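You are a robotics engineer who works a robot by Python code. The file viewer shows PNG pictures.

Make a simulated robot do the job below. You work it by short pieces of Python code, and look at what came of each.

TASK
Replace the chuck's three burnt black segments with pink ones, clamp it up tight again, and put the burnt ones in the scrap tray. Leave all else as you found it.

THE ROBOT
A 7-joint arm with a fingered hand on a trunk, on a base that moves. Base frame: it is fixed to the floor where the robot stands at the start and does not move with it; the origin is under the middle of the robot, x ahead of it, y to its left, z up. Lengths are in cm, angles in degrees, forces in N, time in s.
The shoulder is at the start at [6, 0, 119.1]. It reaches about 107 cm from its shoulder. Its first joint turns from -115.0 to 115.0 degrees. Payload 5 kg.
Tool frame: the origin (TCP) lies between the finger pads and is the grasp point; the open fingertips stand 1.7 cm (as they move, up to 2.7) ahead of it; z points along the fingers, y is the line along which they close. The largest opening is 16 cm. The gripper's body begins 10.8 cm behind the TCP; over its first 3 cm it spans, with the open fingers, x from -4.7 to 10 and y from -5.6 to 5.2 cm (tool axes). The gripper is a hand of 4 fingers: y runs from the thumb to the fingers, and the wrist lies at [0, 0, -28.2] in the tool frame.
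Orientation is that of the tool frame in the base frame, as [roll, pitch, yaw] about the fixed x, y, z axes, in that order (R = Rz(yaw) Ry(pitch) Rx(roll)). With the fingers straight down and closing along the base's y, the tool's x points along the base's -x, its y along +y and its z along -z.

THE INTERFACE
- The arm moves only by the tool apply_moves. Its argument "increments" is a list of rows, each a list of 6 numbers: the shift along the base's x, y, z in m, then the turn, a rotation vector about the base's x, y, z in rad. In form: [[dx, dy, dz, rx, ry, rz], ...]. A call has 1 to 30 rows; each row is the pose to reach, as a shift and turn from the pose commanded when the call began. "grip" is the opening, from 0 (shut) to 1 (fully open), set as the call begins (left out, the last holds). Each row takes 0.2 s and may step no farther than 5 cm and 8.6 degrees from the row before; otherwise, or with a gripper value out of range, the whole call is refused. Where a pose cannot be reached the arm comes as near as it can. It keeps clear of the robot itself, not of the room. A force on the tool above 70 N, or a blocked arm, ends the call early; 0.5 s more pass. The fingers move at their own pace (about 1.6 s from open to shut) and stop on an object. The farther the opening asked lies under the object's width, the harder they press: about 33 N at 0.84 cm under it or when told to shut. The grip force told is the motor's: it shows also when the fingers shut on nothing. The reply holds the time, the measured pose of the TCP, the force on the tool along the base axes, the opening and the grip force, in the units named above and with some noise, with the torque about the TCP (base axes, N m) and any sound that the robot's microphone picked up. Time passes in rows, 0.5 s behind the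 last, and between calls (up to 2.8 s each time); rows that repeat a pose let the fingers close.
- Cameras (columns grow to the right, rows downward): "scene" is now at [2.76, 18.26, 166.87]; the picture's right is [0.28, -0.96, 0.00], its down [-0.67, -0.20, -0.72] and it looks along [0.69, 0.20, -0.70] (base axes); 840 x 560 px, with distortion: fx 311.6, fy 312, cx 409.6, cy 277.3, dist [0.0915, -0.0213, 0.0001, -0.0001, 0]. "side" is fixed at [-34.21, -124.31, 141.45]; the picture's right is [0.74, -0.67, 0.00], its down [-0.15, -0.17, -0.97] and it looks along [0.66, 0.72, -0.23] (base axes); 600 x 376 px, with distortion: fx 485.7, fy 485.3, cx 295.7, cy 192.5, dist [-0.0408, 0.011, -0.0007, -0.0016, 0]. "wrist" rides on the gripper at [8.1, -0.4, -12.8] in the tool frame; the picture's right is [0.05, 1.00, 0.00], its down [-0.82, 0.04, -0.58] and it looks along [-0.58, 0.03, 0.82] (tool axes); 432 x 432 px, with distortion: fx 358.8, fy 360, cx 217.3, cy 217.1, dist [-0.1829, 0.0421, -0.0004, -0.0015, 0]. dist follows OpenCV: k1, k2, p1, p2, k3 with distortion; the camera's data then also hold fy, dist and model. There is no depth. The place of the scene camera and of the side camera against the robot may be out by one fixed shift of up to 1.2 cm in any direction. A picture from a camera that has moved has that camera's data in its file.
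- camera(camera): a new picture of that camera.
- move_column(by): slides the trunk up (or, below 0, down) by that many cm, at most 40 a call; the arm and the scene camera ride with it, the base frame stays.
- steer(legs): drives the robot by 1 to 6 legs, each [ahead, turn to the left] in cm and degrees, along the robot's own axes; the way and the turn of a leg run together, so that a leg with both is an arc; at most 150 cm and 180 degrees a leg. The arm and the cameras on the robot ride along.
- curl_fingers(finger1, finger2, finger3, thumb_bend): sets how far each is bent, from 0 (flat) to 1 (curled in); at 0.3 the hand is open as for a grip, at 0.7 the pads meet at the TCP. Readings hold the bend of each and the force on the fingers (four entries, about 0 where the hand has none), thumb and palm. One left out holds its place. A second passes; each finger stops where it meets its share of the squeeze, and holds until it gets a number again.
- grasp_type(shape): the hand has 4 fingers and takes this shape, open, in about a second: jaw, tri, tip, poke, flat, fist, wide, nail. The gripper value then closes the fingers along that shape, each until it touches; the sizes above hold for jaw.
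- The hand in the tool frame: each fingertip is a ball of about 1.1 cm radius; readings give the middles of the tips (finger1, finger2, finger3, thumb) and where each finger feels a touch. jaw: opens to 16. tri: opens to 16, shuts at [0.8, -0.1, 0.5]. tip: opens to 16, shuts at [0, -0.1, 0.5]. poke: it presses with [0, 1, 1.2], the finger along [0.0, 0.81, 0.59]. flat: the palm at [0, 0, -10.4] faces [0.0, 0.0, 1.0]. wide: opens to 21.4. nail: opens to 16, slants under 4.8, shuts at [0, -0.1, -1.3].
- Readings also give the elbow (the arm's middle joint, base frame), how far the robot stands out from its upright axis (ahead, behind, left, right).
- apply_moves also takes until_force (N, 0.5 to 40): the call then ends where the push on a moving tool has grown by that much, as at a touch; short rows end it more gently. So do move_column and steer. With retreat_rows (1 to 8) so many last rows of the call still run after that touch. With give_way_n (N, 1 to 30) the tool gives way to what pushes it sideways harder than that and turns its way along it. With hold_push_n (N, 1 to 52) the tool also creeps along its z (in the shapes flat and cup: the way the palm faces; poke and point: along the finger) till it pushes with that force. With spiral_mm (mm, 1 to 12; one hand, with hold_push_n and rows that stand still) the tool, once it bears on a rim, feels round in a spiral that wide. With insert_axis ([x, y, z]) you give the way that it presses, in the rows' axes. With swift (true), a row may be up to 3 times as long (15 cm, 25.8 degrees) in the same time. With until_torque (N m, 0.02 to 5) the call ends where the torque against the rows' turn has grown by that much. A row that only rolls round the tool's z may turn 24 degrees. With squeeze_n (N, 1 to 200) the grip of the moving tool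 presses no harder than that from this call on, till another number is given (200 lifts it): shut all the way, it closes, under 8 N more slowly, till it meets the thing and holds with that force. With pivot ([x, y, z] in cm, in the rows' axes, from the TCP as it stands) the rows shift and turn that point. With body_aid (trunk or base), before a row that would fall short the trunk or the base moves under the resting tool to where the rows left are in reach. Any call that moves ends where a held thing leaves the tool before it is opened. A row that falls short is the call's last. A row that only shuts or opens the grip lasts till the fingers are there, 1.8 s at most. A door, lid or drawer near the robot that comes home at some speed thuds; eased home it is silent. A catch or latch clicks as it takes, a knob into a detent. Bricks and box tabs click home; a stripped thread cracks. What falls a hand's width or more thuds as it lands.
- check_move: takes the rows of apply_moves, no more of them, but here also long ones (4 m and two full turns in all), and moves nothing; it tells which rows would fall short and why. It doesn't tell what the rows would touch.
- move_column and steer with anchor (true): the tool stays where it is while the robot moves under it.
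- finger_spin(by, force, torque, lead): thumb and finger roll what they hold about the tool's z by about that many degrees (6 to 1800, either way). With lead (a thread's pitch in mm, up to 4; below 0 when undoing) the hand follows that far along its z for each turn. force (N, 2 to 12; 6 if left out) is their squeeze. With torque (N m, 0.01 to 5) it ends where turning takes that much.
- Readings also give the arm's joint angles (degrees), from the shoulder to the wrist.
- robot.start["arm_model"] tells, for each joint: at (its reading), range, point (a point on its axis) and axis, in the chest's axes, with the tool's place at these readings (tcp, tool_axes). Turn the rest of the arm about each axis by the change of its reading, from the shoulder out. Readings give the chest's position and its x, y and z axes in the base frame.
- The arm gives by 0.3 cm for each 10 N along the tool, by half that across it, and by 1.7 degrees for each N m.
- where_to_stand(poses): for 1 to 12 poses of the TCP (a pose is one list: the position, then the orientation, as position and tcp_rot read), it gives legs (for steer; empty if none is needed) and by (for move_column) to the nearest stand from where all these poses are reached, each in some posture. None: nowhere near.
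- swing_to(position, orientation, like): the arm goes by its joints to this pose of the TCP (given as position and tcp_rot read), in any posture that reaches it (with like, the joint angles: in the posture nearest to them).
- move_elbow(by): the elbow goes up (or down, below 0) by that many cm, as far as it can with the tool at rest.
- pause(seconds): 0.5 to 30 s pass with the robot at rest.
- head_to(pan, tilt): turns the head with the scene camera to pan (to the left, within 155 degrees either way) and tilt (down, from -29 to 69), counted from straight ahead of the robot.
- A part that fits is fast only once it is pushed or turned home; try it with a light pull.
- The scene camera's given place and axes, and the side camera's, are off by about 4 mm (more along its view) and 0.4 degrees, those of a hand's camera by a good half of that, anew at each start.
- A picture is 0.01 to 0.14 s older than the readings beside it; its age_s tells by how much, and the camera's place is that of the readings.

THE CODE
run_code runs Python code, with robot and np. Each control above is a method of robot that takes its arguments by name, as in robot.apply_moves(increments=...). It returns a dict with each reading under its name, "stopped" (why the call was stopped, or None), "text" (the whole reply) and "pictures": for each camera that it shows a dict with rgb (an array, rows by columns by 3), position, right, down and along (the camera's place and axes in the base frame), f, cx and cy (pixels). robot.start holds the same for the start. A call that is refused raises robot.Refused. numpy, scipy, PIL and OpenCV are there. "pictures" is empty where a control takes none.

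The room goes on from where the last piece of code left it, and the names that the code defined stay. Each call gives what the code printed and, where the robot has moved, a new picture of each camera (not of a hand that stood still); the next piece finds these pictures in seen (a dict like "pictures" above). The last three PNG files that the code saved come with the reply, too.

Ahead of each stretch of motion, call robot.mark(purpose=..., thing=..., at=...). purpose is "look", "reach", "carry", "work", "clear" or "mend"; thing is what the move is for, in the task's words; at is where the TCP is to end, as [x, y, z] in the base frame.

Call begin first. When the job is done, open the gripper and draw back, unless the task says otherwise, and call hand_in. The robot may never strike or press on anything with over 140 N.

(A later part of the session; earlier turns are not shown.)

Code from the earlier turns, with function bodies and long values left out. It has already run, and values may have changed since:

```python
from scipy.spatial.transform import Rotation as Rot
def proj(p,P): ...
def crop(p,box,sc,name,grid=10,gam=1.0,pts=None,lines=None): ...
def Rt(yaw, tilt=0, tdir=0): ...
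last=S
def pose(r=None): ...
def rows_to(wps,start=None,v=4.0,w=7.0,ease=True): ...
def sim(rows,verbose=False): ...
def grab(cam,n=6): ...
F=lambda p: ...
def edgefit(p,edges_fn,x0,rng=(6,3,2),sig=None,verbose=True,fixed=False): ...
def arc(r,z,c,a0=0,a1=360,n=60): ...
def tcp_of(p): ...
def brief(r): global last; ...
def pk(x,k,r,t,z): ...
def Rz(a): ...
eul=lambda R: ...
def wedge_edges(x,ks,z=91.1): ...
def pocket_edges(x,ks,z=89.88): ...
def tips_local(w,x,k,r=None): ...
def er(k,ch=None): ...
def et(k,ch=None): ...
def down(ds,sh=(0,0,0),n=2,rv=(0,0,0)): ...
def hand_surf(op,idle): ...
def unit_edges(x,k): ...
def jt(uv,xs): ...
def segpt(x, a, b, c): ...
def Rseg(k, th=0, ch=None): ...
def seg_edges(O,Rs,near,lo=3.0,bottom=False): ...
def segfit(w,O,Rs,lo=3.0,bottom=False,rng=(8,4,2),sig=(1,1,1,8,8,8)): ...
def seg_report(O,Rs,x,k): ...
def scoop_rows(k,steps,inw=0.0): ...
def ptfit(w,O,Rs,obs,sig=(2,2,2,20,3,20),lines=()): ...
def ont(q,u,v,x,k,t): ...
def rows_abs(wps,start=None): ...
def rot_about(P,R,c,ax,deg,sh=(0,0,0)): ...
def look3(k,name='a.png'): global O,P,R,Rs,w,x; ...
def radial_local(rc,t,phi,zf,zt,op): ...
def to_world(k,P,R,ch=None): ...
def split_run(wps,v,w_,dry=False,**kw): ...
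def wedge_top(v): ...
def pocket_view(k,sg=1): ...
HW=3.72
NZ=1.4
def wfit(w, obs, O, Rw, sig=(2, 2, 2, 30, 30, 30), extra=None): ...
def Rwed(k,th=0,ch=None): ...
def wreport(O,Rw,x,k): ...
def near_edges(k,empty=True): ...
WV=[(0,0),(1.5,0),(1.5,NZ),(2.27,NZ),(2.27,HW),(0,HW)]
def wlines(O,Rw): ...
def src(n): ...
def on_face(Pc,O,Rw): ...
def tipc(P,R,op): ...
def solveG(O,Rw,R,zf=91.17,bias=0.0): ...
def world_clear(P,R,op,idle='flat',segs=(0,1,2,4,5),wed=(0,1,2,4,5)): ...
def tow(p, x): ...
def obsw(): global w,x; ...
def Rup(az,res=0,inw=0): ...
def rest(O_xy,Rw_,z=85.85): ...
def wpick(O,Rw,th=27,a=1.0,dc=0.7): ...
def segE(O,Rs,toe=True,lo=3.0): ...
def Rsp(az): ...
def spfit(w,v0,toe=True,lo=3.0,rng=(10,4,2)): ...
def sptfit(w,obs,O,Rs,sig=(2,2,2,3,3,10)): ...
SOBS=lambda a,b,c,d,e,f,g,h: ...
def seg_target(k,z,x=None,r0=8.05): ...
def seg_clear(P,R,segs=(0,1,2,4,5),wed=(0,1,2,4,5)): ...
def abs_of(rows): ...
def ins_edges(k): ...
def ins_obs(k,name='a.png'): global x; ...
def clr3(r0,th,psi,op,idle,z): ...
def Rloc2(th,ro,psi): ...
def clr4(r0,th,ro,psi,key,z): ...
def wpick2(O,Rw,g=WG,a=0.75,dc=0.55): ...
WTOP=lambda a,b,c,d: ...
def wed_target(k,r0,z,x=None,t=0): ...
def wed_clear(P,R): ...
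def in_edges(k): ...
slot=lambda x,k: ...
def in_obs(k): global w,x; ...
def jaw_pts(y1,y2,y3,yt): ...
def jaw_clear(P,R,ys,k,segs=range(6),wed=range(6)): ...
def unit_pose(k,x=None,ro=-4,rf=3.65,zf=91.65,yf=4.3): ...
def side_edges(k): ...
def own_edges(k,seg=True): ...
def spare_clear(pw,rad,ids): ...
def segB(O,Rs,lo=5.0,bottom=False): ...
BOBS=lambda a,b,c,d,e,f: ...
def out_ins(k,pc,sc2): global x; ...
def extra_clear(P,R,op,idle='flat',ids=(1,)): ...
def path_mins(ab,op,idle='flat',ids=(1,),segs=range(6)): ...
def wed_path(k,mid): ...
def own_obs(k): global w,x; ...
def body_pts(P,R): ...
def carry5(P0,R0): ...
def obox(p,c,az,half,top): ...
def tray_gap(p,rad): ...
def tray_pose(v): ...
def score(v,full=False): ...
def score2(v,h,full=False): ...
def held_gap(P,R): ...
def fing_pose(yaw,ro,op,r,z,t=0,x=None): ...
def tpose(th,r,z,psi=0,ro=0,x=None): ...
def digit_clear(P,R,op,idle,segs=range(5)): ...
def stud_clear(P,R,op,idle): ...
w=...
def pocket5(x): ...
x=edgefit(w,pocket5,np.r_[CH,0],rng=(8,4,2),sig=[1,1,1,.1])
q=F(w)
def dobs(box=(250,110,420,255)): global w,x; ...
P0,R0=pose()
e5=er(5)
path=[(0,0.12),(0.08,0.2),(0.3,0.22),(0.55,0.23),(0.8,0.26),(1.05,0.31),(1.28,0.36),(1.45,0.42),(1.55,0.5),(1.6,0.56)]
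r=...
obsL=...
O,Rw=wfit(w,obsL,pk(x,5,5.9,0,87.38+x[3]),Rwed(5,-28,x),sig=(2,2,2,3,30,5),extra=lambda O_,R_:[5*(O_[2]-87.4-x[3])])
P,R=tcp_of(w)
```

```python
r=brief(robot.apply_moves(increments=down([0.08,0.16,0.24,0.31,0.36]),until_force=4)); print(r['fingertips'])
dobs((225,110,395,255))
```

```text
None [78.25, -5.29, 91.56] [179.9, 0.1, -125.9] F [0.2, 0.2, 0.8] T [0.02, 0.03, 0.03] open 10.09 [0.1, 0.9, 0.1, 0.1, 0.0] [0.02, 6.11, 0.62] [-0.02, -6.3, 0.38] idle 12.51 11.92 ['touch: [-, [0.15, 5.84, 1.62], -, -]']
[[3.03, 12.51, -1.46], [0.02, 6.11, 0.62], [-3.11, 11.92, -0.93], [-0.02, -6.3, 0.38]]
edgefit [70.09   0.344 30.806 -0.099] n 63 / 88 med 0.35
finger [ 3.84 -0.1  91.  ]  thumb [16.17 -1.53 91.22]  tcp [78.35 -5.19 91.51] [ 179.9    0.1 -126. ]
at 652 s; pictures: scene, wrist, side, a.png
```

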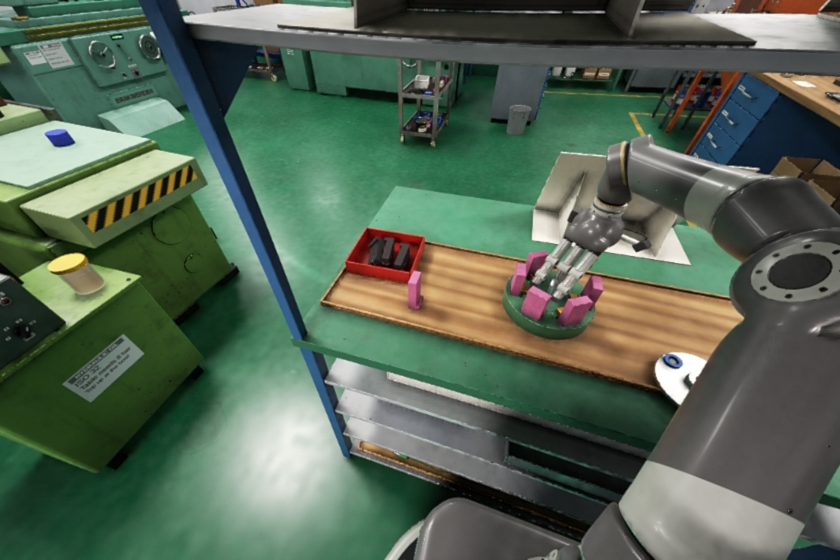

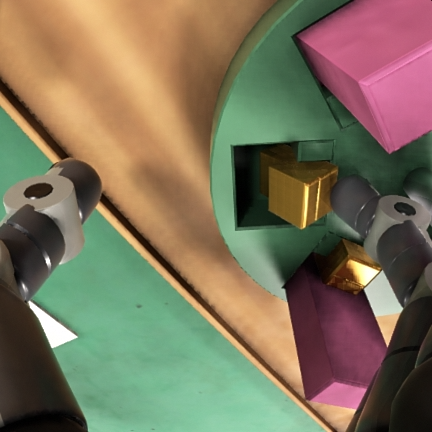

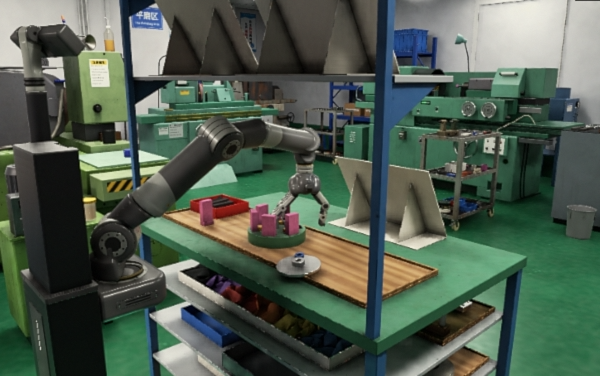

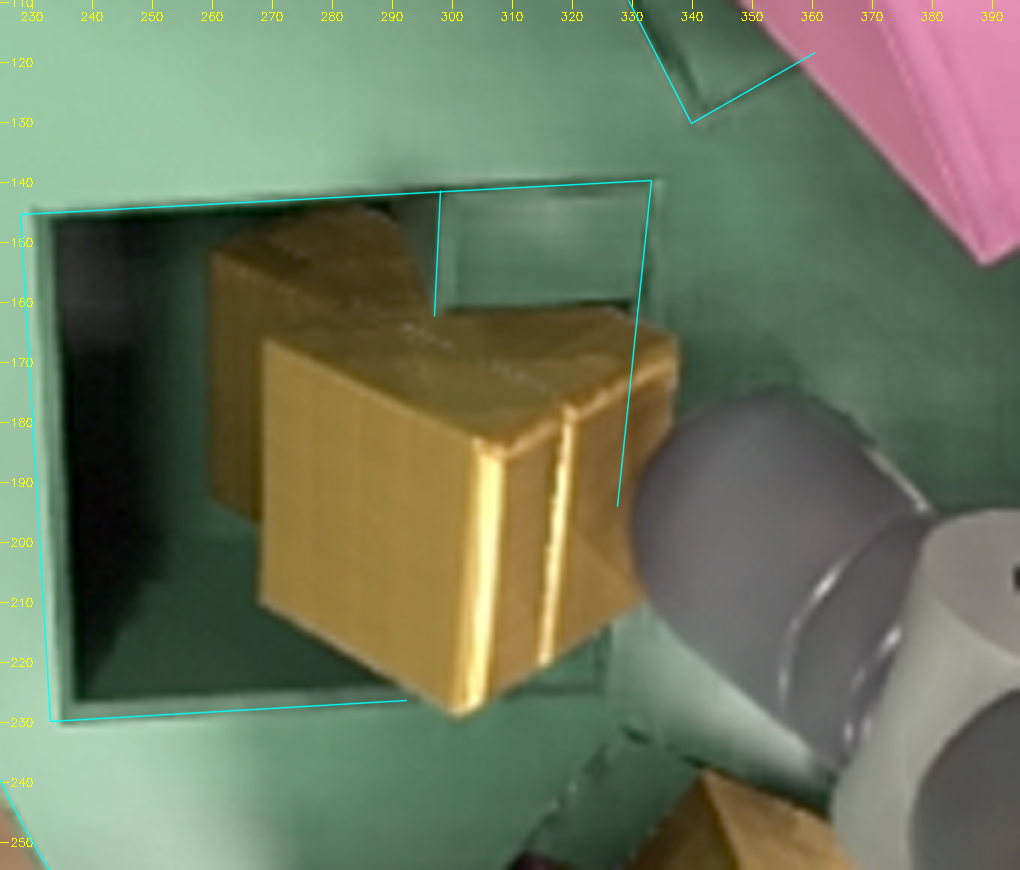

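```python
obsL=[((0,-1.2,HW),(338.5,165.7)),((2.27,-1.2,HW),(305.5,183.5)),((2.27,1.2,HW),(301.7,230)),((2.27,-1.2,NZ),(268.3,166)),((2.27,1.2,NZ),(267.5,210.5)),((1.5,-1.2,0),(259.7,151.3)),((1.5,1.2,0),(259.5,192))]
O,Rw=wfit(w,obsL,pk(x,5,6.5,0,87.38+x[3]),Rwed(5,-38,x),sig=(2,2,2,3,30,5),extra=lambda O_,R_:[10*(O_[2]-87.4-x[3])]); wreport(O,Rw,x,5)
OL,RL=O.copy(),Rw.copy(); xL=x.copy()
CH=np.array([70.08,0.3,30.75])
PG,RG=tpose(27.5,5.98,91.3,-3)
P0,R0=pose()
def tp(th,r,z,psi): return tpose(th,r,z,psi)
wps=[(P0+[0,0,1.2]-0.1*er(5),R0),(P0+[0,0,3.5]+0.8*er(5),R0),(fing_pose(228,0,8,6.0,97.6)[0],Rt(228)),tp(8,8.5,98.3,45),tp(17,6.8,98,8),tp(23,6.2,96.5,-3),tp(27.5,6.0,93.8,-3)]
rows=rows_to(wps,v=1.8,w=7.5); sim(rows); ab=abs_of(rows)
for p,R_ in ab: 
    print(p.round(1),np.round(eul(R_)),[{k:float(v) for k,v in world_clear(p,R_,op,'flat',segs=range(5),wed=range(5)).items() if k in('seg','stud')} for op in (10,3.2)])
print(robot.check_move(increments=rows_abs(ab+[(PG,RG)]))['text'])
```

```text
res [ 0.5  0.8  0.1  0.2  0.7  0.  -1.  -0.6 -0.1 -1.3 -0.5  0.   0.4  0.9
 -0.3]
foot in [ 6.5   0.01 87.37] foot out [ 7.71  0.01 88.27] top in [ 4.29 -0.02 90.37] top out [ 6.12 -0.02 91.71] tilt -36.5 side -0.5 yaw 0.1
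n 19 end q [  14.   59.   25.   35.  -68.  148. -116.] max err 0.0 min shelf gap 9.7
[78.2 -5.3 92.2] [ 180.    0. -126.] [{'seg': 1.69, 'stud': 0.69}, {'seg': 1.69, 'stud': 1.04}]
[78.4 -5.4 93.4] [ 180.    0. -126.] [{'seg': 1.79, 'stud': 0.89}, {'seg': 1.79, 'stud': 1.29}]
[78.9 -5.7 95. ] [ 180.    0. -126.] [{'seg': 2.1, 'stud': 1.52}, {'seg': 2.1, 'stud': 1.52}]
[79.  -5.9 96.7] [ 180.    0. -129.] [{'seg': 2.13, 'stud': 2.28}, {'seg': 2.13, 'stud': 2.28}]
[79.1 -6.  98.2] [ 180.   -0. -133.] [{'seg': 2.71, 'stud': 3.47}, {'seg': 2.71, 'stud': 3.47}]
[78.7 -5.5 98.3] [ 178.   -1. -140.] [{'seg': 2.49, 'stud': 3.65}, {'seg': 2.49, 'stud': 4.01}]
[78.4 -5.  98.5] [ 177.   -2. -147.] [{'seg': 1.98, 'stud': 3.9}, {'seg': 2.73, 'stud': 4.89}]
[78.  -4.5 98.6] [ 176.   -3. -154.] [{'seg': 1.47, 'stud': 4.33}, {'seg': 2.96, 'stud': 5.83}]
[77.7 -4.  98.7] [ 175.   -5. -161.] [{'seg': 1.13, 'stud': 4.86}, {'seg': 2.55, 'stud': 5.7}]
[77.4 -3.7 98.8] [ 174.   -7. -167.] [{'seg': 0.88, 'stud': 5.36}, {'seg': 2.24, 'stud': 5.65}]
[77.1 -3.6 98.7] [ 174.   -9. -174.] [{'seg': 0.67, 'stud': 5.77}, {'seg': 2.02, 'stud': 5.63}]
[76.9 -3.4 98.7] [175. -11. 179.] [{'seg': 0.54, 'stud': 6.17}, {'seg': 1.83, 'stud': 5.62}]
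[76.6 -3.3 98.6] [176. -13. 172.] [{'seg': 0.41, 'stud': 6.55}, {'seg': 1.67, 'stud': 5.62}]
[76.4 -3.1 98.5] [177. -15. 165.] [{'seg': 0.25, 'stud': 6.88}, {'seg': 1.54, 'stud': 5.61}]
[76.1 -3.  98.3] [178. -18. 158.] [{'seg': -0.13, 'stud': 7.1}, {'seg': 1.35, 'stud': 5.52}]
[75.8 -2.8 97.4] [-180.  -21.  151.] [{'seg': -0.93, 'stud': 7.07}, {'seg': 0.89, 'stud': 5.19}]
[75.7 -2.7 96.1] [-179.  -24.  147.] [{'seg': -1.41, 'stud': 6.53}, {'seg': 0.28, 'stud': 4.65}]
[75.6 -2.7 94.8] [-179.  -26.  147.] [{'seg': -1.49, 'stud': 6.46}, {'seg': 0.21, 'stud': 4.56}]
[75.6 -2.7 94.2] [-178.  -27.  147.] [{'seg': -1.52, 'stud': 6.43}, {'seg': 0.2, 'stud': 4.52}]
every row is in reach
fingertips at the last pose, as now bent (base frame): [[80.7, 8.9, 94.1], [78.7, 2.6, 91.0], [84.7, 5.7, 90.9], [72.2, -8.0, 91.5]]
at 652 s; pictures: scene, wrist, side
```

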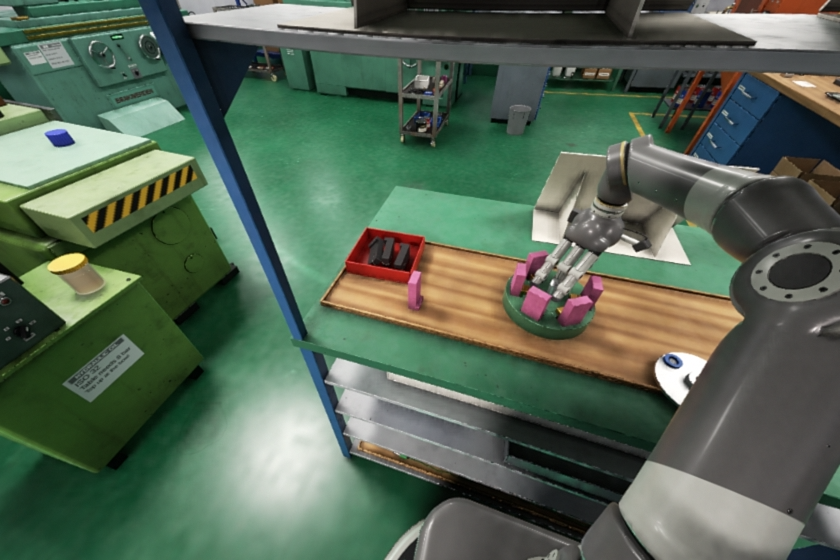

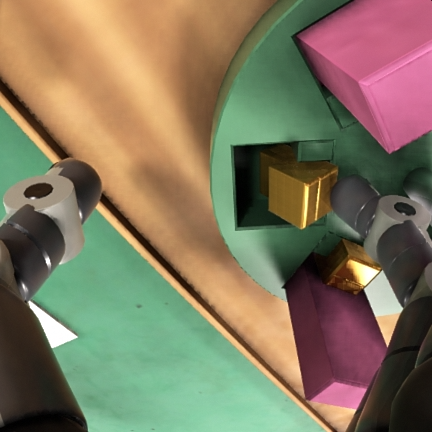

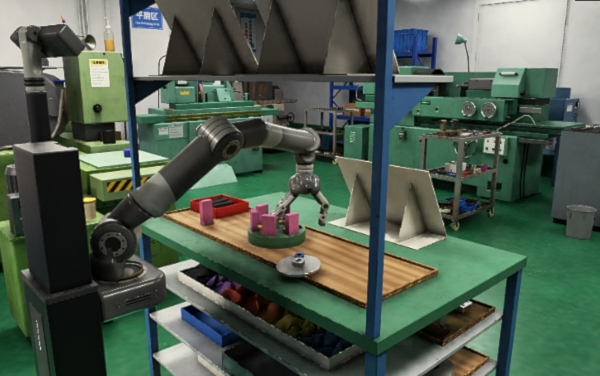

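```python
robot.mark(purpose='reach',thing='leaning brass wedge, by its raised corner',at=[float(a) for a in PG])
r=brief(robot.apply_moves(increments=rows_abs([(P0+[0,0,0.3]-0.05*e5,R0),(P0+[0,0,1.1]-0.05*e5,R0),(P0+[0,0,2.3]+0.2*e5,R0),(P0+[0,0,3.5]+0.7*e5,R0)])))
wps=[(fing_pose(228,0,8,6.0,97.4)[0],Rt(228)),tp(8,8.5,98.2,45),tp(17,7.3,97.8,8),tp(23,6.8,96.3,-3),tp(27.5,6.5,93.4,-3)]
rows=rows_to(wps,v=1.8,w=7.8); sim(rows); ab=abs_of(rows); mins=path_mins(ab,3.2,segs=range(5)); print(mins)
if min(mins.values())>0.4:
    r=brief(robot.apply_moves(increments=rows+[rows[-1]],grip=0.197)); print(r['fingertips'],r['joint angles'])
    w=grab('wrist',5); q=F(w)
    crop(w,(60,40,380,300),3,'a.png',grid=20,gam=.7,lines=[proj(q,np.array(e)) for e in wlines(OL,RL)+pocket5(xL)])
```

```text
None [79.05, -5.77, 95.11] [179.9, 0.1, -126.0] F [-0.4, 0.5, 0.2] T [-0.03, 0.01, 0.02] open 10.05 [0.0, 0.1, 0.0, 0.0, 0.0] [0.0, 5.99, 0.58] [-0.02, -6.3, 0.38] idle 12.51 11.92 []
n 16 end q [  14.   60.   23.   32.  -69.  151. -119.] max err 0.0 min shelf gap 9.8
{'seg': 0.63, 'wed': 1.61, 'stud': 1.68, 'body': 2.29, 'board': 6.29, 'disc': 19.38, 'tray': 23.95, 'spare': 9.0, 'palm': 7.05}
None [76.06, -2.86, 93.79] [-178.5, -27.0, 147.2] F [0.0, 0.2, -0.2] T [0.0, 0.03, -0.04] open 3.29 [0.1, 0.0, 0.0, 0.1, 0.1] [0.04, 2.56, 0.59] [0.03, -2.92, 0.37] idle 12.51 12.54 []
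[[3.03, 12.51, -1.46], [0.04, 2.56, 0.59], [-3.05, 12.54, -1.49], [0.03, -2.92, 0.37]] [14.4, 58.9, 24.1, 35.0, -66.0, 146.7, -115.1]
at 658 s; pictures: scene, wrist, side, a.png
```

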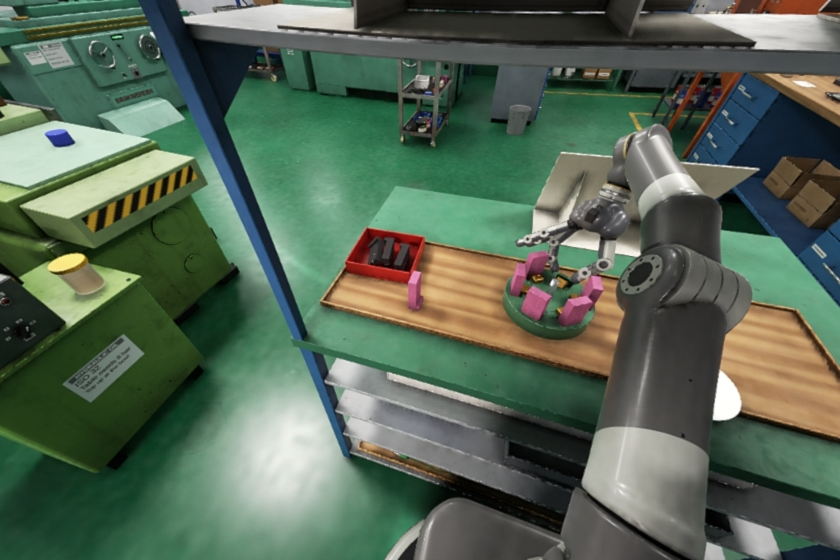

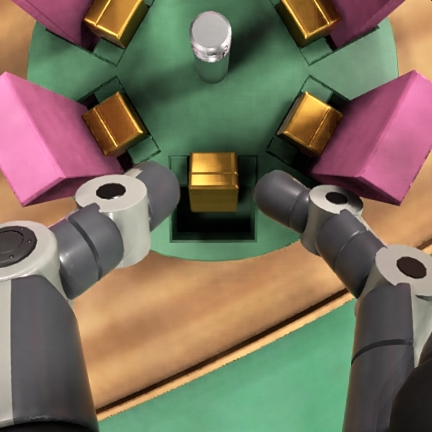

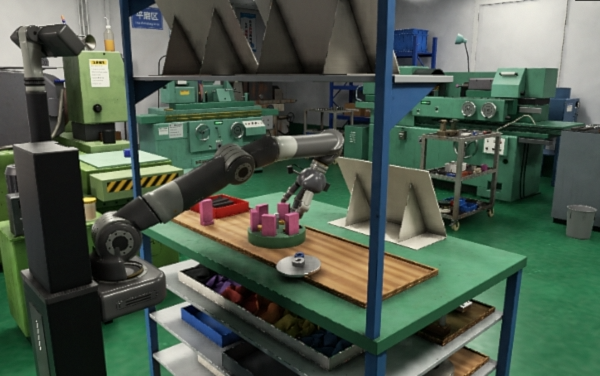

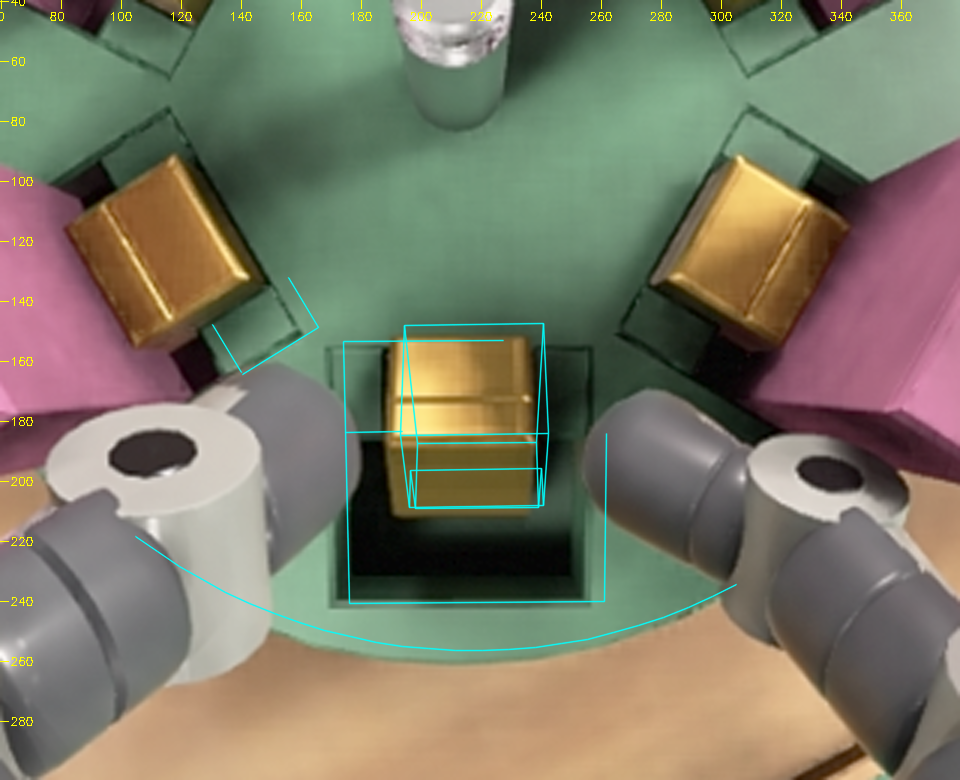

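```python
def far_edges(x):
    z=89.88+x[3]
    return wedge_edges(x,[4,0],91.1+x[3])+pocket_edges(x,[4,0,1,3],z)+[(pk(x,5,4.55,s_*2.33,z),pk(x,5,4.55,s_*1.35,z)) for s_ in(1,-1)]+[(pk(x,5,4.55,s_*2.33,z),pk(x,5,5.3,s_*2.33,z)) for s_ in(1,-1)]+[(pk(x,5,9.2,2.3,z),pk(x,5,9.2,-2.3,z)),arc(10.15,z,x,x[2]+285,x[2]+320,15)]
x=edgefit(w,far_edges,np.r_[CH[0]+.1,CH[1]-.2,CH[2],-.05],rng=(10,5,2),sig=[1,1,1,.3]); tips_local(w,x,5)
crop(w,(160,135,270,250),8,'b.png',grid=10,gam=.6)
obsL=[((0,-1.2,HW),(190.3,151.5)),((0,1.2,HW),(235.3,151.3)),((2.27,-1.2,HW),(188,186.5)),((2.27,1.2,HW),(238.5,186)),((2.27,-1.2,NZ),(190.7,212)),((2.27,1.2,NZ),(236.3,211.5))]
O,Rw=wfit(w,obsL,pk(x,5,6.5,0,87.38+x[3]),Rwed(5,-36.5,x),sig=(2,2,2,1,2,5),extra=lambda O_,R_:[10*(O_[2]-87.4-x[3])]); wreport(O,Rw,x,5)
P,R=tcp_of(w); print([on_face(P+R@np.array(last['fingertips'][i]),O,Rw) for i in (1,3)])
crop(w,(60,40,380,300),3,'a.png',grid=20,gam=.7,lines=[proj(F(w),np.array(e)) for e in wlines(O,Rw)+far_edges(x)])
```

```text
edgefit [70.017  0.061 30.018 -0.143] n 216 / 310 med 0.38
finger [ 6.23  2.82 93.41]  thumb [ 6.15 -2.65 93.74]  tcp [75.73 -2.93 93.84] [-178.3  -27.   147.2]
res [-0.5 -0.3  0.6 -0.5  0.5  0.4 -0.6  0.4  0.6 -0.1 -0.6 -0.  -0. ]
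foot in [ 6.7   0.08 87.4 ] foot out [ 7.88  0.11 88.33] top in [ 4.38  0.08 90.31] top out [ 6.16  0.13 91.72] tilt -38.6 side 0.0 yaw 1.2
[array([3.44, 2.66, 5.  ]), array([ 3.46, -2.81,  5.31])]
at 658 s; pictures: b.png, a.png
```

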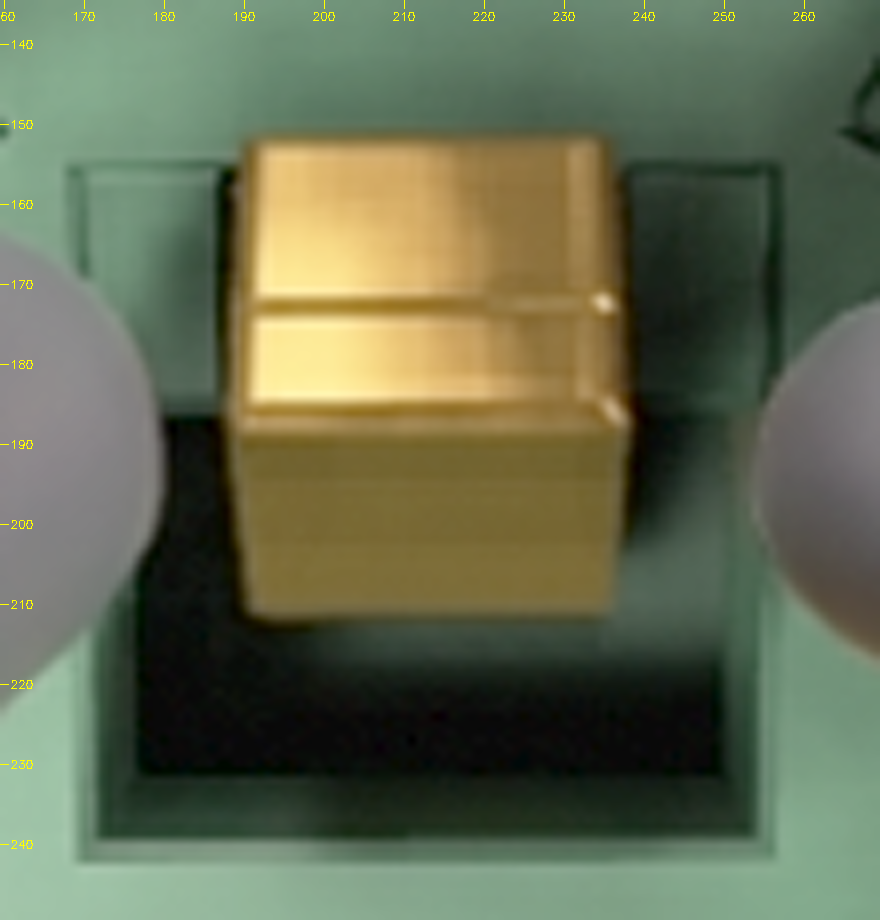

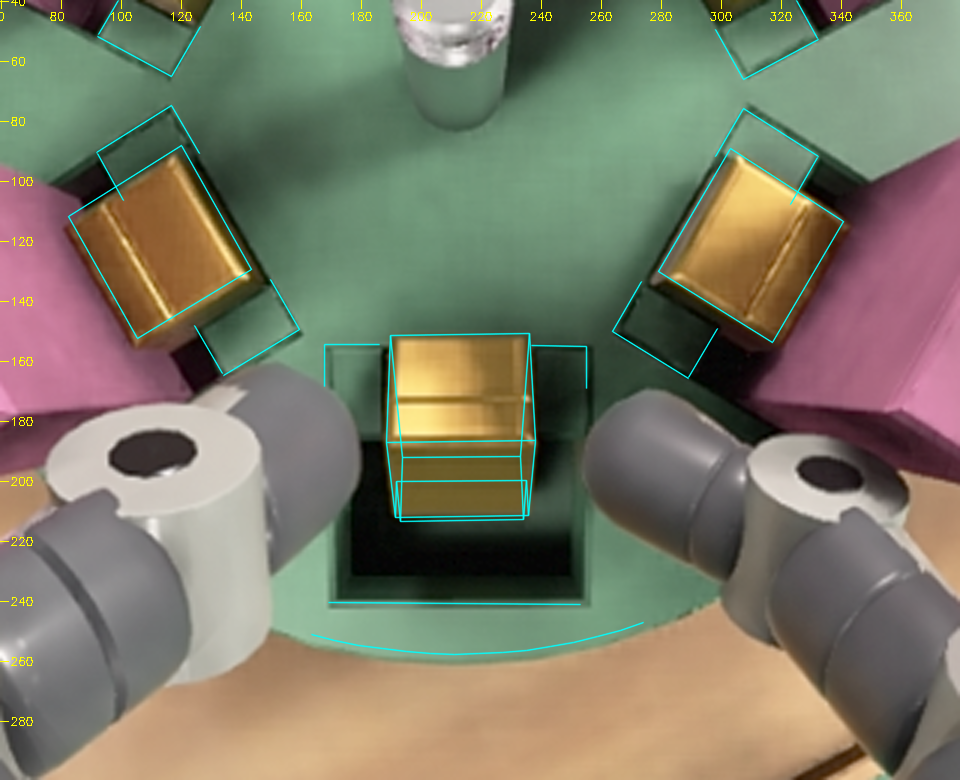

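```python
q=F(w); A=O+Rw@[2.27,0,HW]; print('apex raised',proj(q,np.array([A+[0,0,1.85]+s_*1.2*Rw[:,1] for s_ in(-1,0,1)])).round(1))
u0=proj(q,(A+[0,0,1.85])[None])[0][0]; dt=(u0-217.2)*15.5/359; print('shift t',dt)
OL,RL,xL=O.copy(),Rw.copy(),x.copy()
sh=-0.14*er(5)+dt*0.7*et(5)
r=brief(robot.apply_moves(increments=down([0.2,0.7,1.3,1.75,2.0,2.2,2.35,2.5,2.65,2.8],sh,2),until_force=4.5)); print(r['fingertips'])
w=grab('wrist',4); x=edgefit(w,far_edges,xL,rng=(6,3,2),sig=[1,1,.1,.2]); tips_local(w,x,5)
crop(w,(140,125,300,265),6,'b.png',grid=10,gam=.6)
```

```text
apex raised [[184.9 189.2]
 [212.6 188.9]
 [240.2 188.7]]
shift t -0.1996297192496725
stopped in row 8: the force on the tool changed by as much as was asked; the commanded pose now lies on the row's line, as far along as the tool got [75.67, -2.88, 91.85] [-178.5, -27.6, 147.4] F [0.5, -0.8, 2.4] T [0.02, -0.02, -0.02] open 3.2 [0.0, 2.2, 0.0, 0.1, 0.0] [0.04, 2.56, 0.59] [0.03, -2.92, 0.37] idle 12.51 12.54 ['touch: [-, [-0.58, 2.43, 1.8], -, -]']
[[3.03, 12.51, -1.46], [0.04, 2.56, 0.59], [-3.05, 12.54, -1.49], [0.03, -2.92, 0.37]]
edgefit [70.064  0.154 31.158 -0.081] n 212 / 310 med 0.62
finger [ 6.08  2.65 91.13]  thumb [ 5.89 -2.83 91.46]  tcp [75.58 -2.79 91.62] [-178.4  -27.5  147.3]
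at 660 s; pictures: scene, wrist, side, b.png
```

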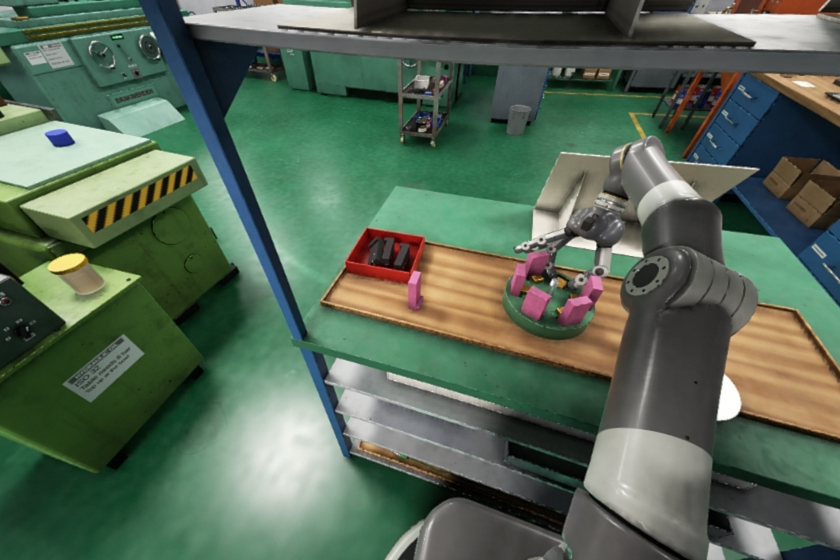

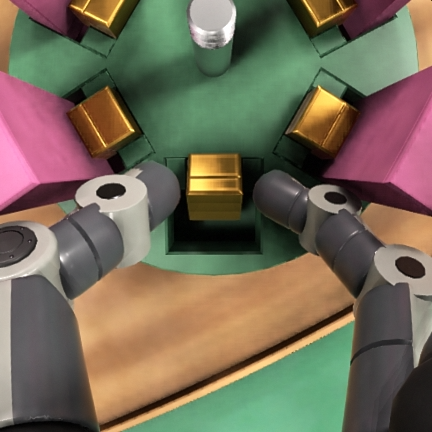

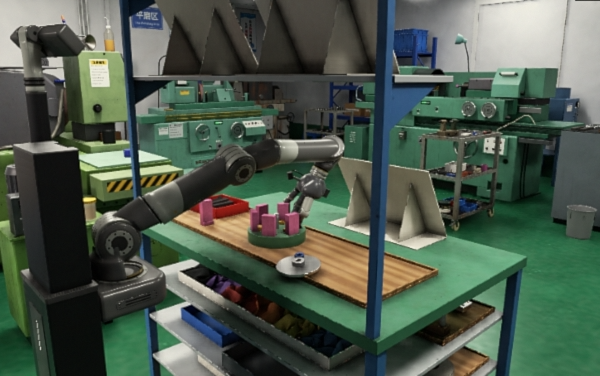

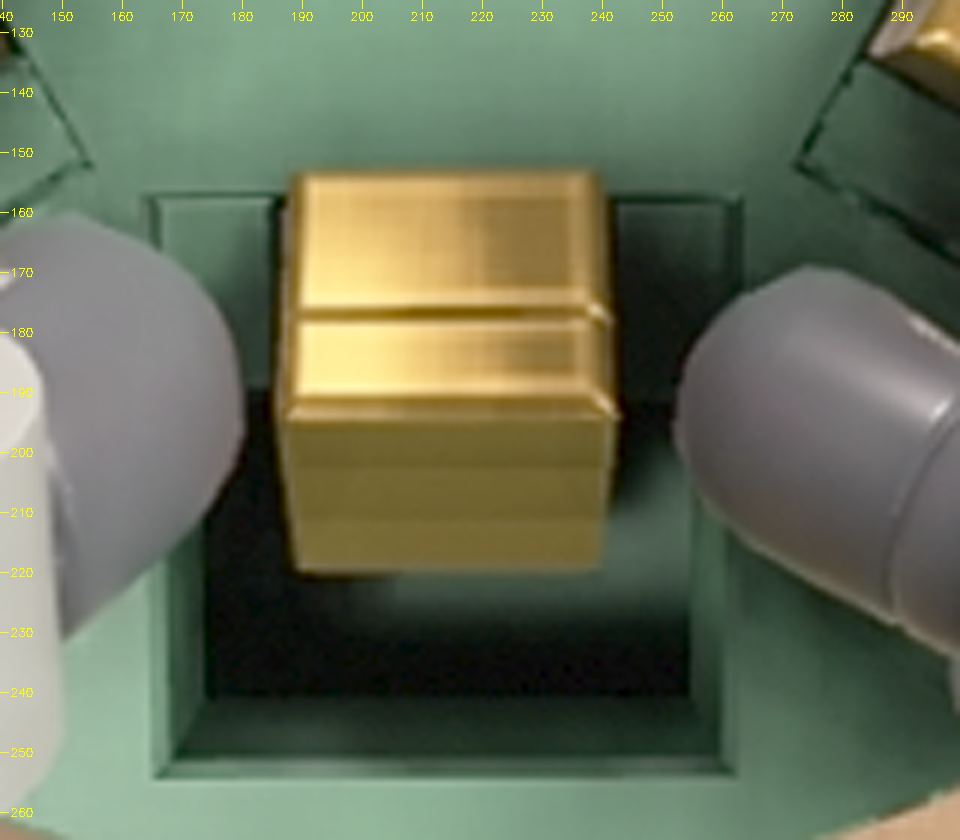

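```python
P0,R0=pose()
rv=np.radians(1.1)*er(5)
print('thumb dz',(Rot.from_rotvec(rv).apply(R0@[0,-5.5,0])-R0@[0,-5.5,0])[2])
r=brief(robot.apply_moves(increments=down([0.0,0.08,0.16,0.24,0.3],-0.06*er(5)-0.08*et(5),2,rv),pivot=[float(a) for a in R0@[0,2.5,0.6]],until_force=9)); print(r['fingertips'])
r=brief(robot.apply_moves(increments=down([0]*7),grip=0.0,squeeze_n=10)); print(r['fingertips'],r['finger_force'])
w=grab('wrist',4); x=edgefit(w,far_edges,xL,rng=(6,3,2),sig=[1,1,.1,.2]); tips_local(w,x,5)
crop(w,(140,125,300,265),6,'b.png',grid=10,gam=.6)
```

```text
thumb dz -0.10546772859090897
None [75.74, -2.94, 91.8] [-179.5, -27.3, 147.7] F [1.7, -1.0, 10.1] T [-0.07, 0.03, 0.02] open 3.19 [0.1, 4.1, 0.1, 0.0, 5.9] [0.01, 2.78, 0.72] [0.01, -2.82, 0.33] idle 12.51 12.54 ['touch: [-, [-0.56, 2.5, 1.9], -, [-0.74, -3.26, 1.91]]']
[[3.03, 12.51, -1.46], [0.01, 2.78, 0.72], [-3.05, 12.54, -1.49], [0.01, -2.82, 0.33]]
None [75.57, -2.99, 91.83] [-178.8, -27.4, 147.2] F [-0.8, -2.5, 10.13] T [-0.24, 0.19, 0.0] open 1.95 [0.0, 8.7, 0.0, 0.0, 17.9] [-0.03, 2.0, 0.72] [-0.07, -2.17, 0.44] idle 10.99 10.86 ['touch: [-, [-0.13, 1.22, 0.57], -, [-0.5, -1.85, 1.22]]']
[[2.99, 10.99, -0.32], [-0.03, 2.0, 0.72], [-3.02, 10.86, -0.24], [-0.07, -2.17, 0.44]] 10.0
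edgefit [70.151  0.121 30.741 -0.172] n 197 / 310 med 0.6
finger [ 5.96  1.86 91.1 ]  thumb [ 5.91 -2.3  91.41]  tcp [75.46 -3.01 91.62] [-178.8  -27.4  147.3]
at 663 s; pictures: scene, wrist, side, b.png
```

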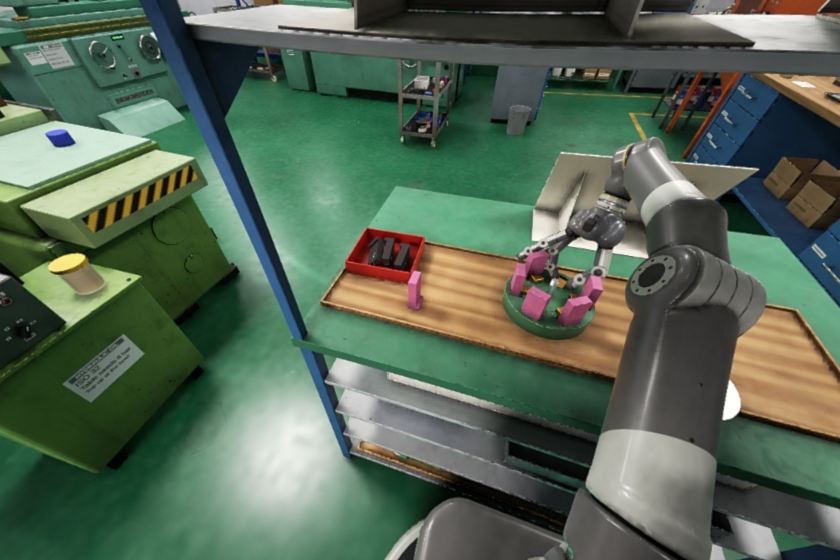

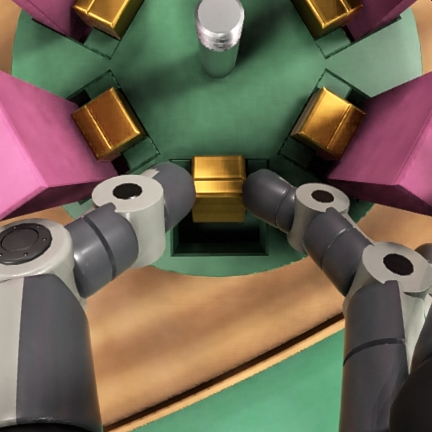

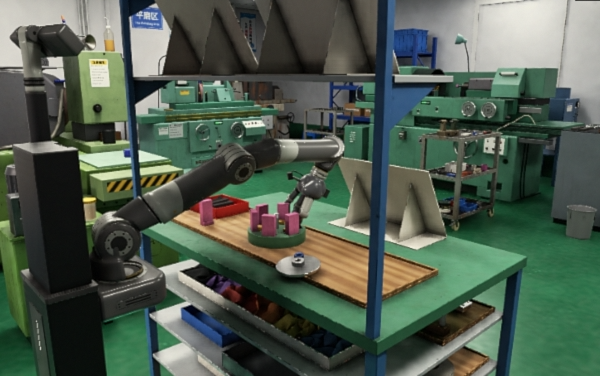

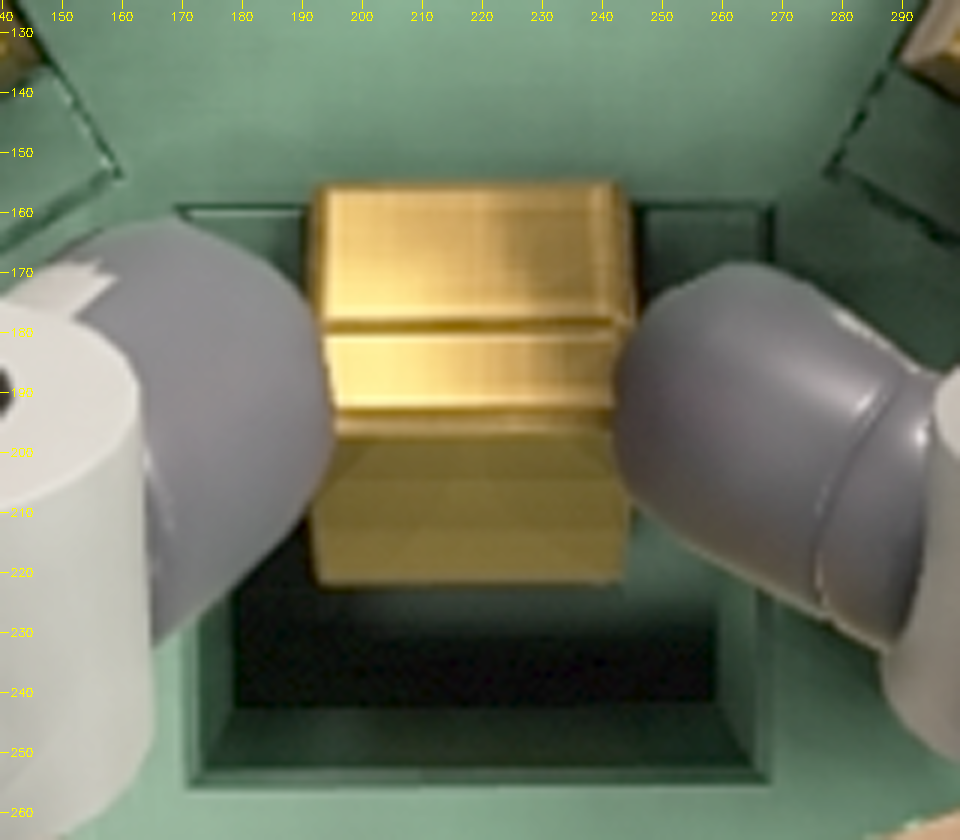

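```python
P,R=tcp_of(w)
obsL=[((0,-1.2,HW),(192.5,155)),((0,1.2,HW),(243.3,155)),((2.27,-1.2,NZ),(192.7,222.3)),((2.27,1.2,NZ),(243.3,221.7))]
O,Rw=wfit(w,obsL,OL,RL,sig=(1,1,.15,1,1,3)); wreport(O,Rw,x,5)
Wt,Rwt=R.T@(O-P),R.T@Rw; print([on_face(P+R@np.array(last['fingertips'][i]),O,Rw) for i in (1,3)],'apex v',proj(F(w),(O+Rw@[2.27,0,HW])[None]))
az=258; spot=(71.5,-16.5)
def hp(az,lean,ro,p):  # hand pose by nose azimuth, lean toward the nose, finger side up, pinch point
    a=np.array([np.cos(np.radians(az)),np.sin(np.radians(az)),0]); b=np.array([-a[1],a[0],0])
    R_=Rot.from_rotvec(a*np.radians(ro)).as_matrix()@Rot.from_rotvec(b*np.radians(lean)).as_matrix()@Rt(az-183)
    return np.array(p,float)-R_@[0,-0.09,0.5],R_
Rw_=Rup(az,3.5,2); RP=Rw_@Rwt.T; PP=rest(spot,Rw_)-RP@Wt; print(PP,eul(RP))
P0,R0=pose(); c0=P0+R0@[0,-0.09,0.5]; e5=er(5)
def wcarry(P0,R0):
    first=[(P0+[0,0,h],R0) for h in (0.4,1.1,1.9)]
    wps=[hp(330,25,0,c0+1.2*e5+[0,0,3.3]),hp(326,22,0,c0+4.2*e5+[0,0,3.3]),hp(305,27,0,np.array([79.5,-9.0,94.3])),hp(280,45,2,np.array([76,-15,92.8])),(PP+[0.4,0.1,1.6],RP),(PP+[0,0,0.7],RP)]
    rr=rows_to(wps,start=first[-1],v=2.0,w=7.0); return first+[(first[-1][0]+100*np.array(a[:3]),Rot.from_rotvec(a[3:]).as_matrix()@R0) for a in rr]
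ab=wcarry(P0+[0,0,0.8],R0); sim(rows_abs(ab))
def hand_sq(op):
    H=hand_surf(op,'sq'); Hf=hand_surf(op,'flat'); return (H+Hf)/2
gW=np.array([[a,b,c] for a,c in WV for b in(-1.2,1.2)])
for p,R_ in ab+[(PP,RP)]:
    H=hand_sq(2.0); pw=H[:,:3]@R_.T+p; c=world_clear(p,R_,2.0,'sq',segs=range(5),wed=range(5)); f=p+(Wt+gW@Rwt.T)@R_.T
    rim=(pw[:,2]-H[:,3]-86.6)[pw[:,0]+H[:,3]>84.3]
    print(p.round(1),np.round(eul(R_)),'seg',c['seg'],'disc',c['disc'],'board',(pw[:,2]-H[:,3]-85.85).min().round(2),'rim',rim.min().round(1) if len(rim) else '-','wedge z',f[:,2].min().round(1),'r',np.hypot(*(f[:,:2]-CH[:2]).T).min().round(1))
print(world_clear(PP,RP,4.0,'flat',segs=range(5),wed=range(5)))
print(robot.check_move(increments=rows_abs(ab+[(PP,RP)]))['text'])
Pq,Rq=wpick2(np.r_[spot,85.85],Rup(az)); print(path_mins([(Pq,Rq)],3.6))
```

```text
res [-0.6 -0.4  0.5 -0.5  0.5  0.4 -0.4  0.6]
foot in [ 6.66 -0.05 87.33] foot out [ 7.83 -0.04 88.26] top in [ 4.35 -0.01 90.24] top out [ 6.13 -0.   91.65] tilt -38.4 side 0.6 yaw 0.2
[array([1.8 , 1.87, 3.41]), array([ 1.94, -2.3 ,  3.64])] apex v [[218.636 195.216]]
[ 70.668 -18.624  89.796] [176.6138098203155, -63.879346867599494, 79.14221288567731]
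n 20 end q [ 61.  55.  36.  75.   0.  99. -61.] max err 0.41 min shelf gap 18.0
[75.6 -3.  93. ] [-179.  -27.  147.] seg 0.14 disc 18.78 board 4.94 rim 4.2 wedge z 88.6 r 4.7
[75.6 -3.  93.7] [-179.  -27.  147.] seg 0.14 disc 19.09 board 5.64 rim 4.9 wedge z 89.3 r 4.7
[75.6 -3.  94.5] [-179.  -27.  147.] seg 0.14 disc 19.44 board 6.44 rim 5.7 wedge z 90.1 r 4.7
[76.1 -3.3 94.8] [-179.  -26.  147.] seg 0.45 disc 19.76 board 6.78 rim 6.0 wedge z 90.4 r 5.3
[77.2 -3.9 95.1] [-179.  -24.  146.] seg 1.24 disc 20.24 board 7.18 rim 6.4 wedge z 90.7 r 6.7
[78.9 -4.8 95.1] [-179.  -22.  143.] seg 2.45 disc 20.67 board 7.3 rim 6.5 wedge z 90.7 r 8.5
[79.3 -6.  95.1] [-179.  -23.  138.] seg 3.45 disc 20.02 board 7.19 rim 6.4 wedge z 90.6 r 9.5
[79.5 -7.3 94.9] [-179.  -25.  131.] seg 3.67 disc 19.04 board 6.99 rim 6.2 wedge z 90.5 r 10.2
[79.6 -8.5 94.8] [-179.  -26.  125.] seg 3.97 disc 18.13 board 6.75 rim 6.0 wedge z 90.3 r 11.1
[79.3 -9.8 94.6] [-179.  -29.  119.] seg 4.1 disc 16.82 board 6.45 rim 5.7 wedge z 90.1 r 11.7
[ 78.6 -11.1  94.2] [-180.  -33.  115.] seg 3.96 disc 15.06 board 6.07 rim 5.3 wedge z 89.7 r 12.2
[ 77.8 -12.4  93.9] [180. -37. 110.] seg 4.19 disc 13.36 board 5.61 rim 4.9 wedge z 89.4 r 12.7
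[ 77.  -13.8  93.6] [180. -40. 104.] seg 4.75 disc 11.74 board 5.1 rim 4.3 wedge z 89.1 r 13.4
[ 76.3 -15.1  93.2] [-180.  -44.   99.] seg 5.54 disc 10.19 board 4.52 rim 3.8 wedge z 88.8 r 14.3
[ 75.2 -15.9  92.8] [179. -48.  95.] seg 5.99 disc 8.48 board 4.1 rim 3.3 wedge z 88.4 r 14.6
[ 74.  -16.7  92.4] [178. -53.  91.] seg 6.48 disc 6.79 board 3.66 rim 2.9 wedge z 88.1 r 15.0
[ 72.9 -17.4  92. ] [177. -57.  87.] seg 6.98 disc 5.2 board 3.16 rim 2.4 wedge z 87.8 r 15.4
[ 71.7 -18.1  91.6] [176. -61.  82.] seg 7.48 disc 3.81 board 2.6 rim - wedge z 87.6 r 15.9
[ 70.9 -18.6  91.1] [177. -64.  79.] seg 7.8 disc 2.77 board 1.95 rim - wedge z 87.1 r 16.3
[ 70.7 -18.6  90.5] [177. -64.  79.] seg 7.87 disc 2.13 board 1.36 rim - wedge z 86.6 r 16.4
[ 70.7 -18.6  89.8] [177. -64.  79.] seg 7.87 disc 1.5 board 0.66 rim - wedge z 85.8 r 16.4
{'seg': np.float64(7.63), 'wed': np.float64(9.77), 'stud': np.float64(15.94), 'body': np.float64(6.59), 'board': np.float64(1.13), 'disc': np.float64(1.4)}
every row is in reach
fingertips at the last pose, as now bent (base frame): [[81.6, -20.2, 92.6], [72.9, -18.6, 89.1], [81.1, -22.7, 87.1], [68.8, -17.7, 89.0]]
{'seg': 6.51, 'wed': 8.58, 'stud': 14.72, 'body': 5.37, 'board': 1.92, 'disc': 4.18, 'tray': 48.35, 'spare': 9.0, 'palm': 10.86}
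at 663 s; pictures: scene, wrist, side
```

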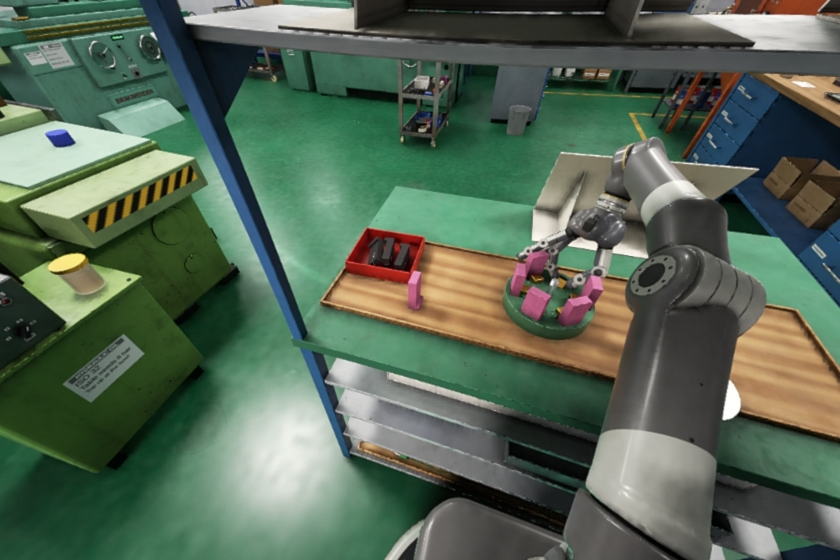

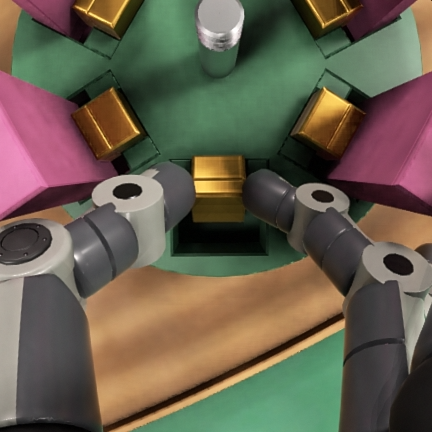

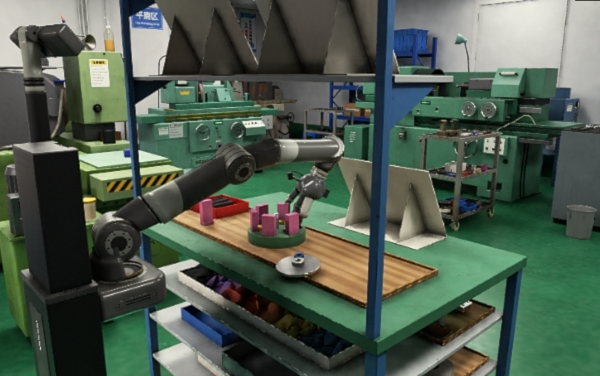

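```python
robot.mark(purpose='mend',thing="pinch on the wedge's raised corner",at=[float(a) for a in pose()[0]+0.15*er(5)])
r=brief(robot.apply_moves(increments=down([-0.1,-0.15,-0.15]),grip=0.175))
r=brief(robot.apply_moves(increments=down([0,0,0.15,0.3,0.36],0.15*er(5)+0.08*et(5),1),until_force=14)); print(r['fingertips'])
w=grab('wrist',3); crop(w,(140,125,300,265),6,'a.png',grid=10,gam=.6)
r=brief(robot.apply_moves(increments=down([0]*7),grip=0.0,squeeze_n=10)); print(r['fingertips'],r['finger_force'])
w=grab('wrist',4); x=edgefit(w,far_edges,xL,rng=(6,3,2),sig=[1,1,.1,.2]); tips_local(w,x,5)
crop(w,(140,125,300,265),6,'b.png',grid=10,gam=.6)
```

```text
None [75.46, -2.95, 91.63] [-179.2, -27.5, 147.6] F [0.9, 1.7, 3.8] T [-0.09, 0.05, 0.01] open 2.8 [0.0, 0.3, 0.0, 0.0, 4.8] [-0.02, 2.4, 0.55] [-0.06, -2.4, 0.29] idle 10.92 10.36 ['touch: [-, -, -, [-0.72, -2.62, 1.64]]']
None [75.74, -2.9, 91.71] [-178.8, -27.5, 147.2] F [-2.1, -0.7, 14.0] T [-0.3, 0.25, -0.01] open 2.9 [0.0, 1.3, 0.1, 0.1, 13.0] [-0.02, 2.4, 0.55] [-0.06, -2.55, 0.27] idle 12.39 12.16 ['touch: [-, [-0.74, 2.25, 1.82], -, [-0.69, -2.86, 1.78]]']
[[3.0, 12.39, -1.49], [-0.02, 2.4, 0.55], [-2.97, 12.16, -1.14], [-0.06, -2.55, 0.27]]
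None [75.74, -2.92, 91.73] [-178.7, -27.4, 147.2] F [-1.57, -1.54, 14.58] T [-0.34, 0.25, 0.0] open 2.15 [0.0, 8.7, 0.0, 0.0, 19.5] [0.06, 1.87, 0.55] [0.01, -2.39, 0.47] idle 10.31 10.74 ['touch: [-, [-0.03, 1.12, 0.65], -, [-0.56, -2.27, 1.43]]']
[[2.96, 10.31, -0.05], [0.06, 1.87, 0.55], [-2.95, 10.74, -0.22], [0.01, -2.39, 0.47]] 10.0
edgefit [70.105  0.198 29.991 -0.161] n 202 / 310 med 0.49
finger [ 6.09  1.92 91.32]  thumb [ 6.01 -2.34 91.45]  tcp [75.61 -2.92 91.65] [-178.7  -27.3  147.2]
at 668 s; pictures: scene, wrist, side, a.png, b.png
```

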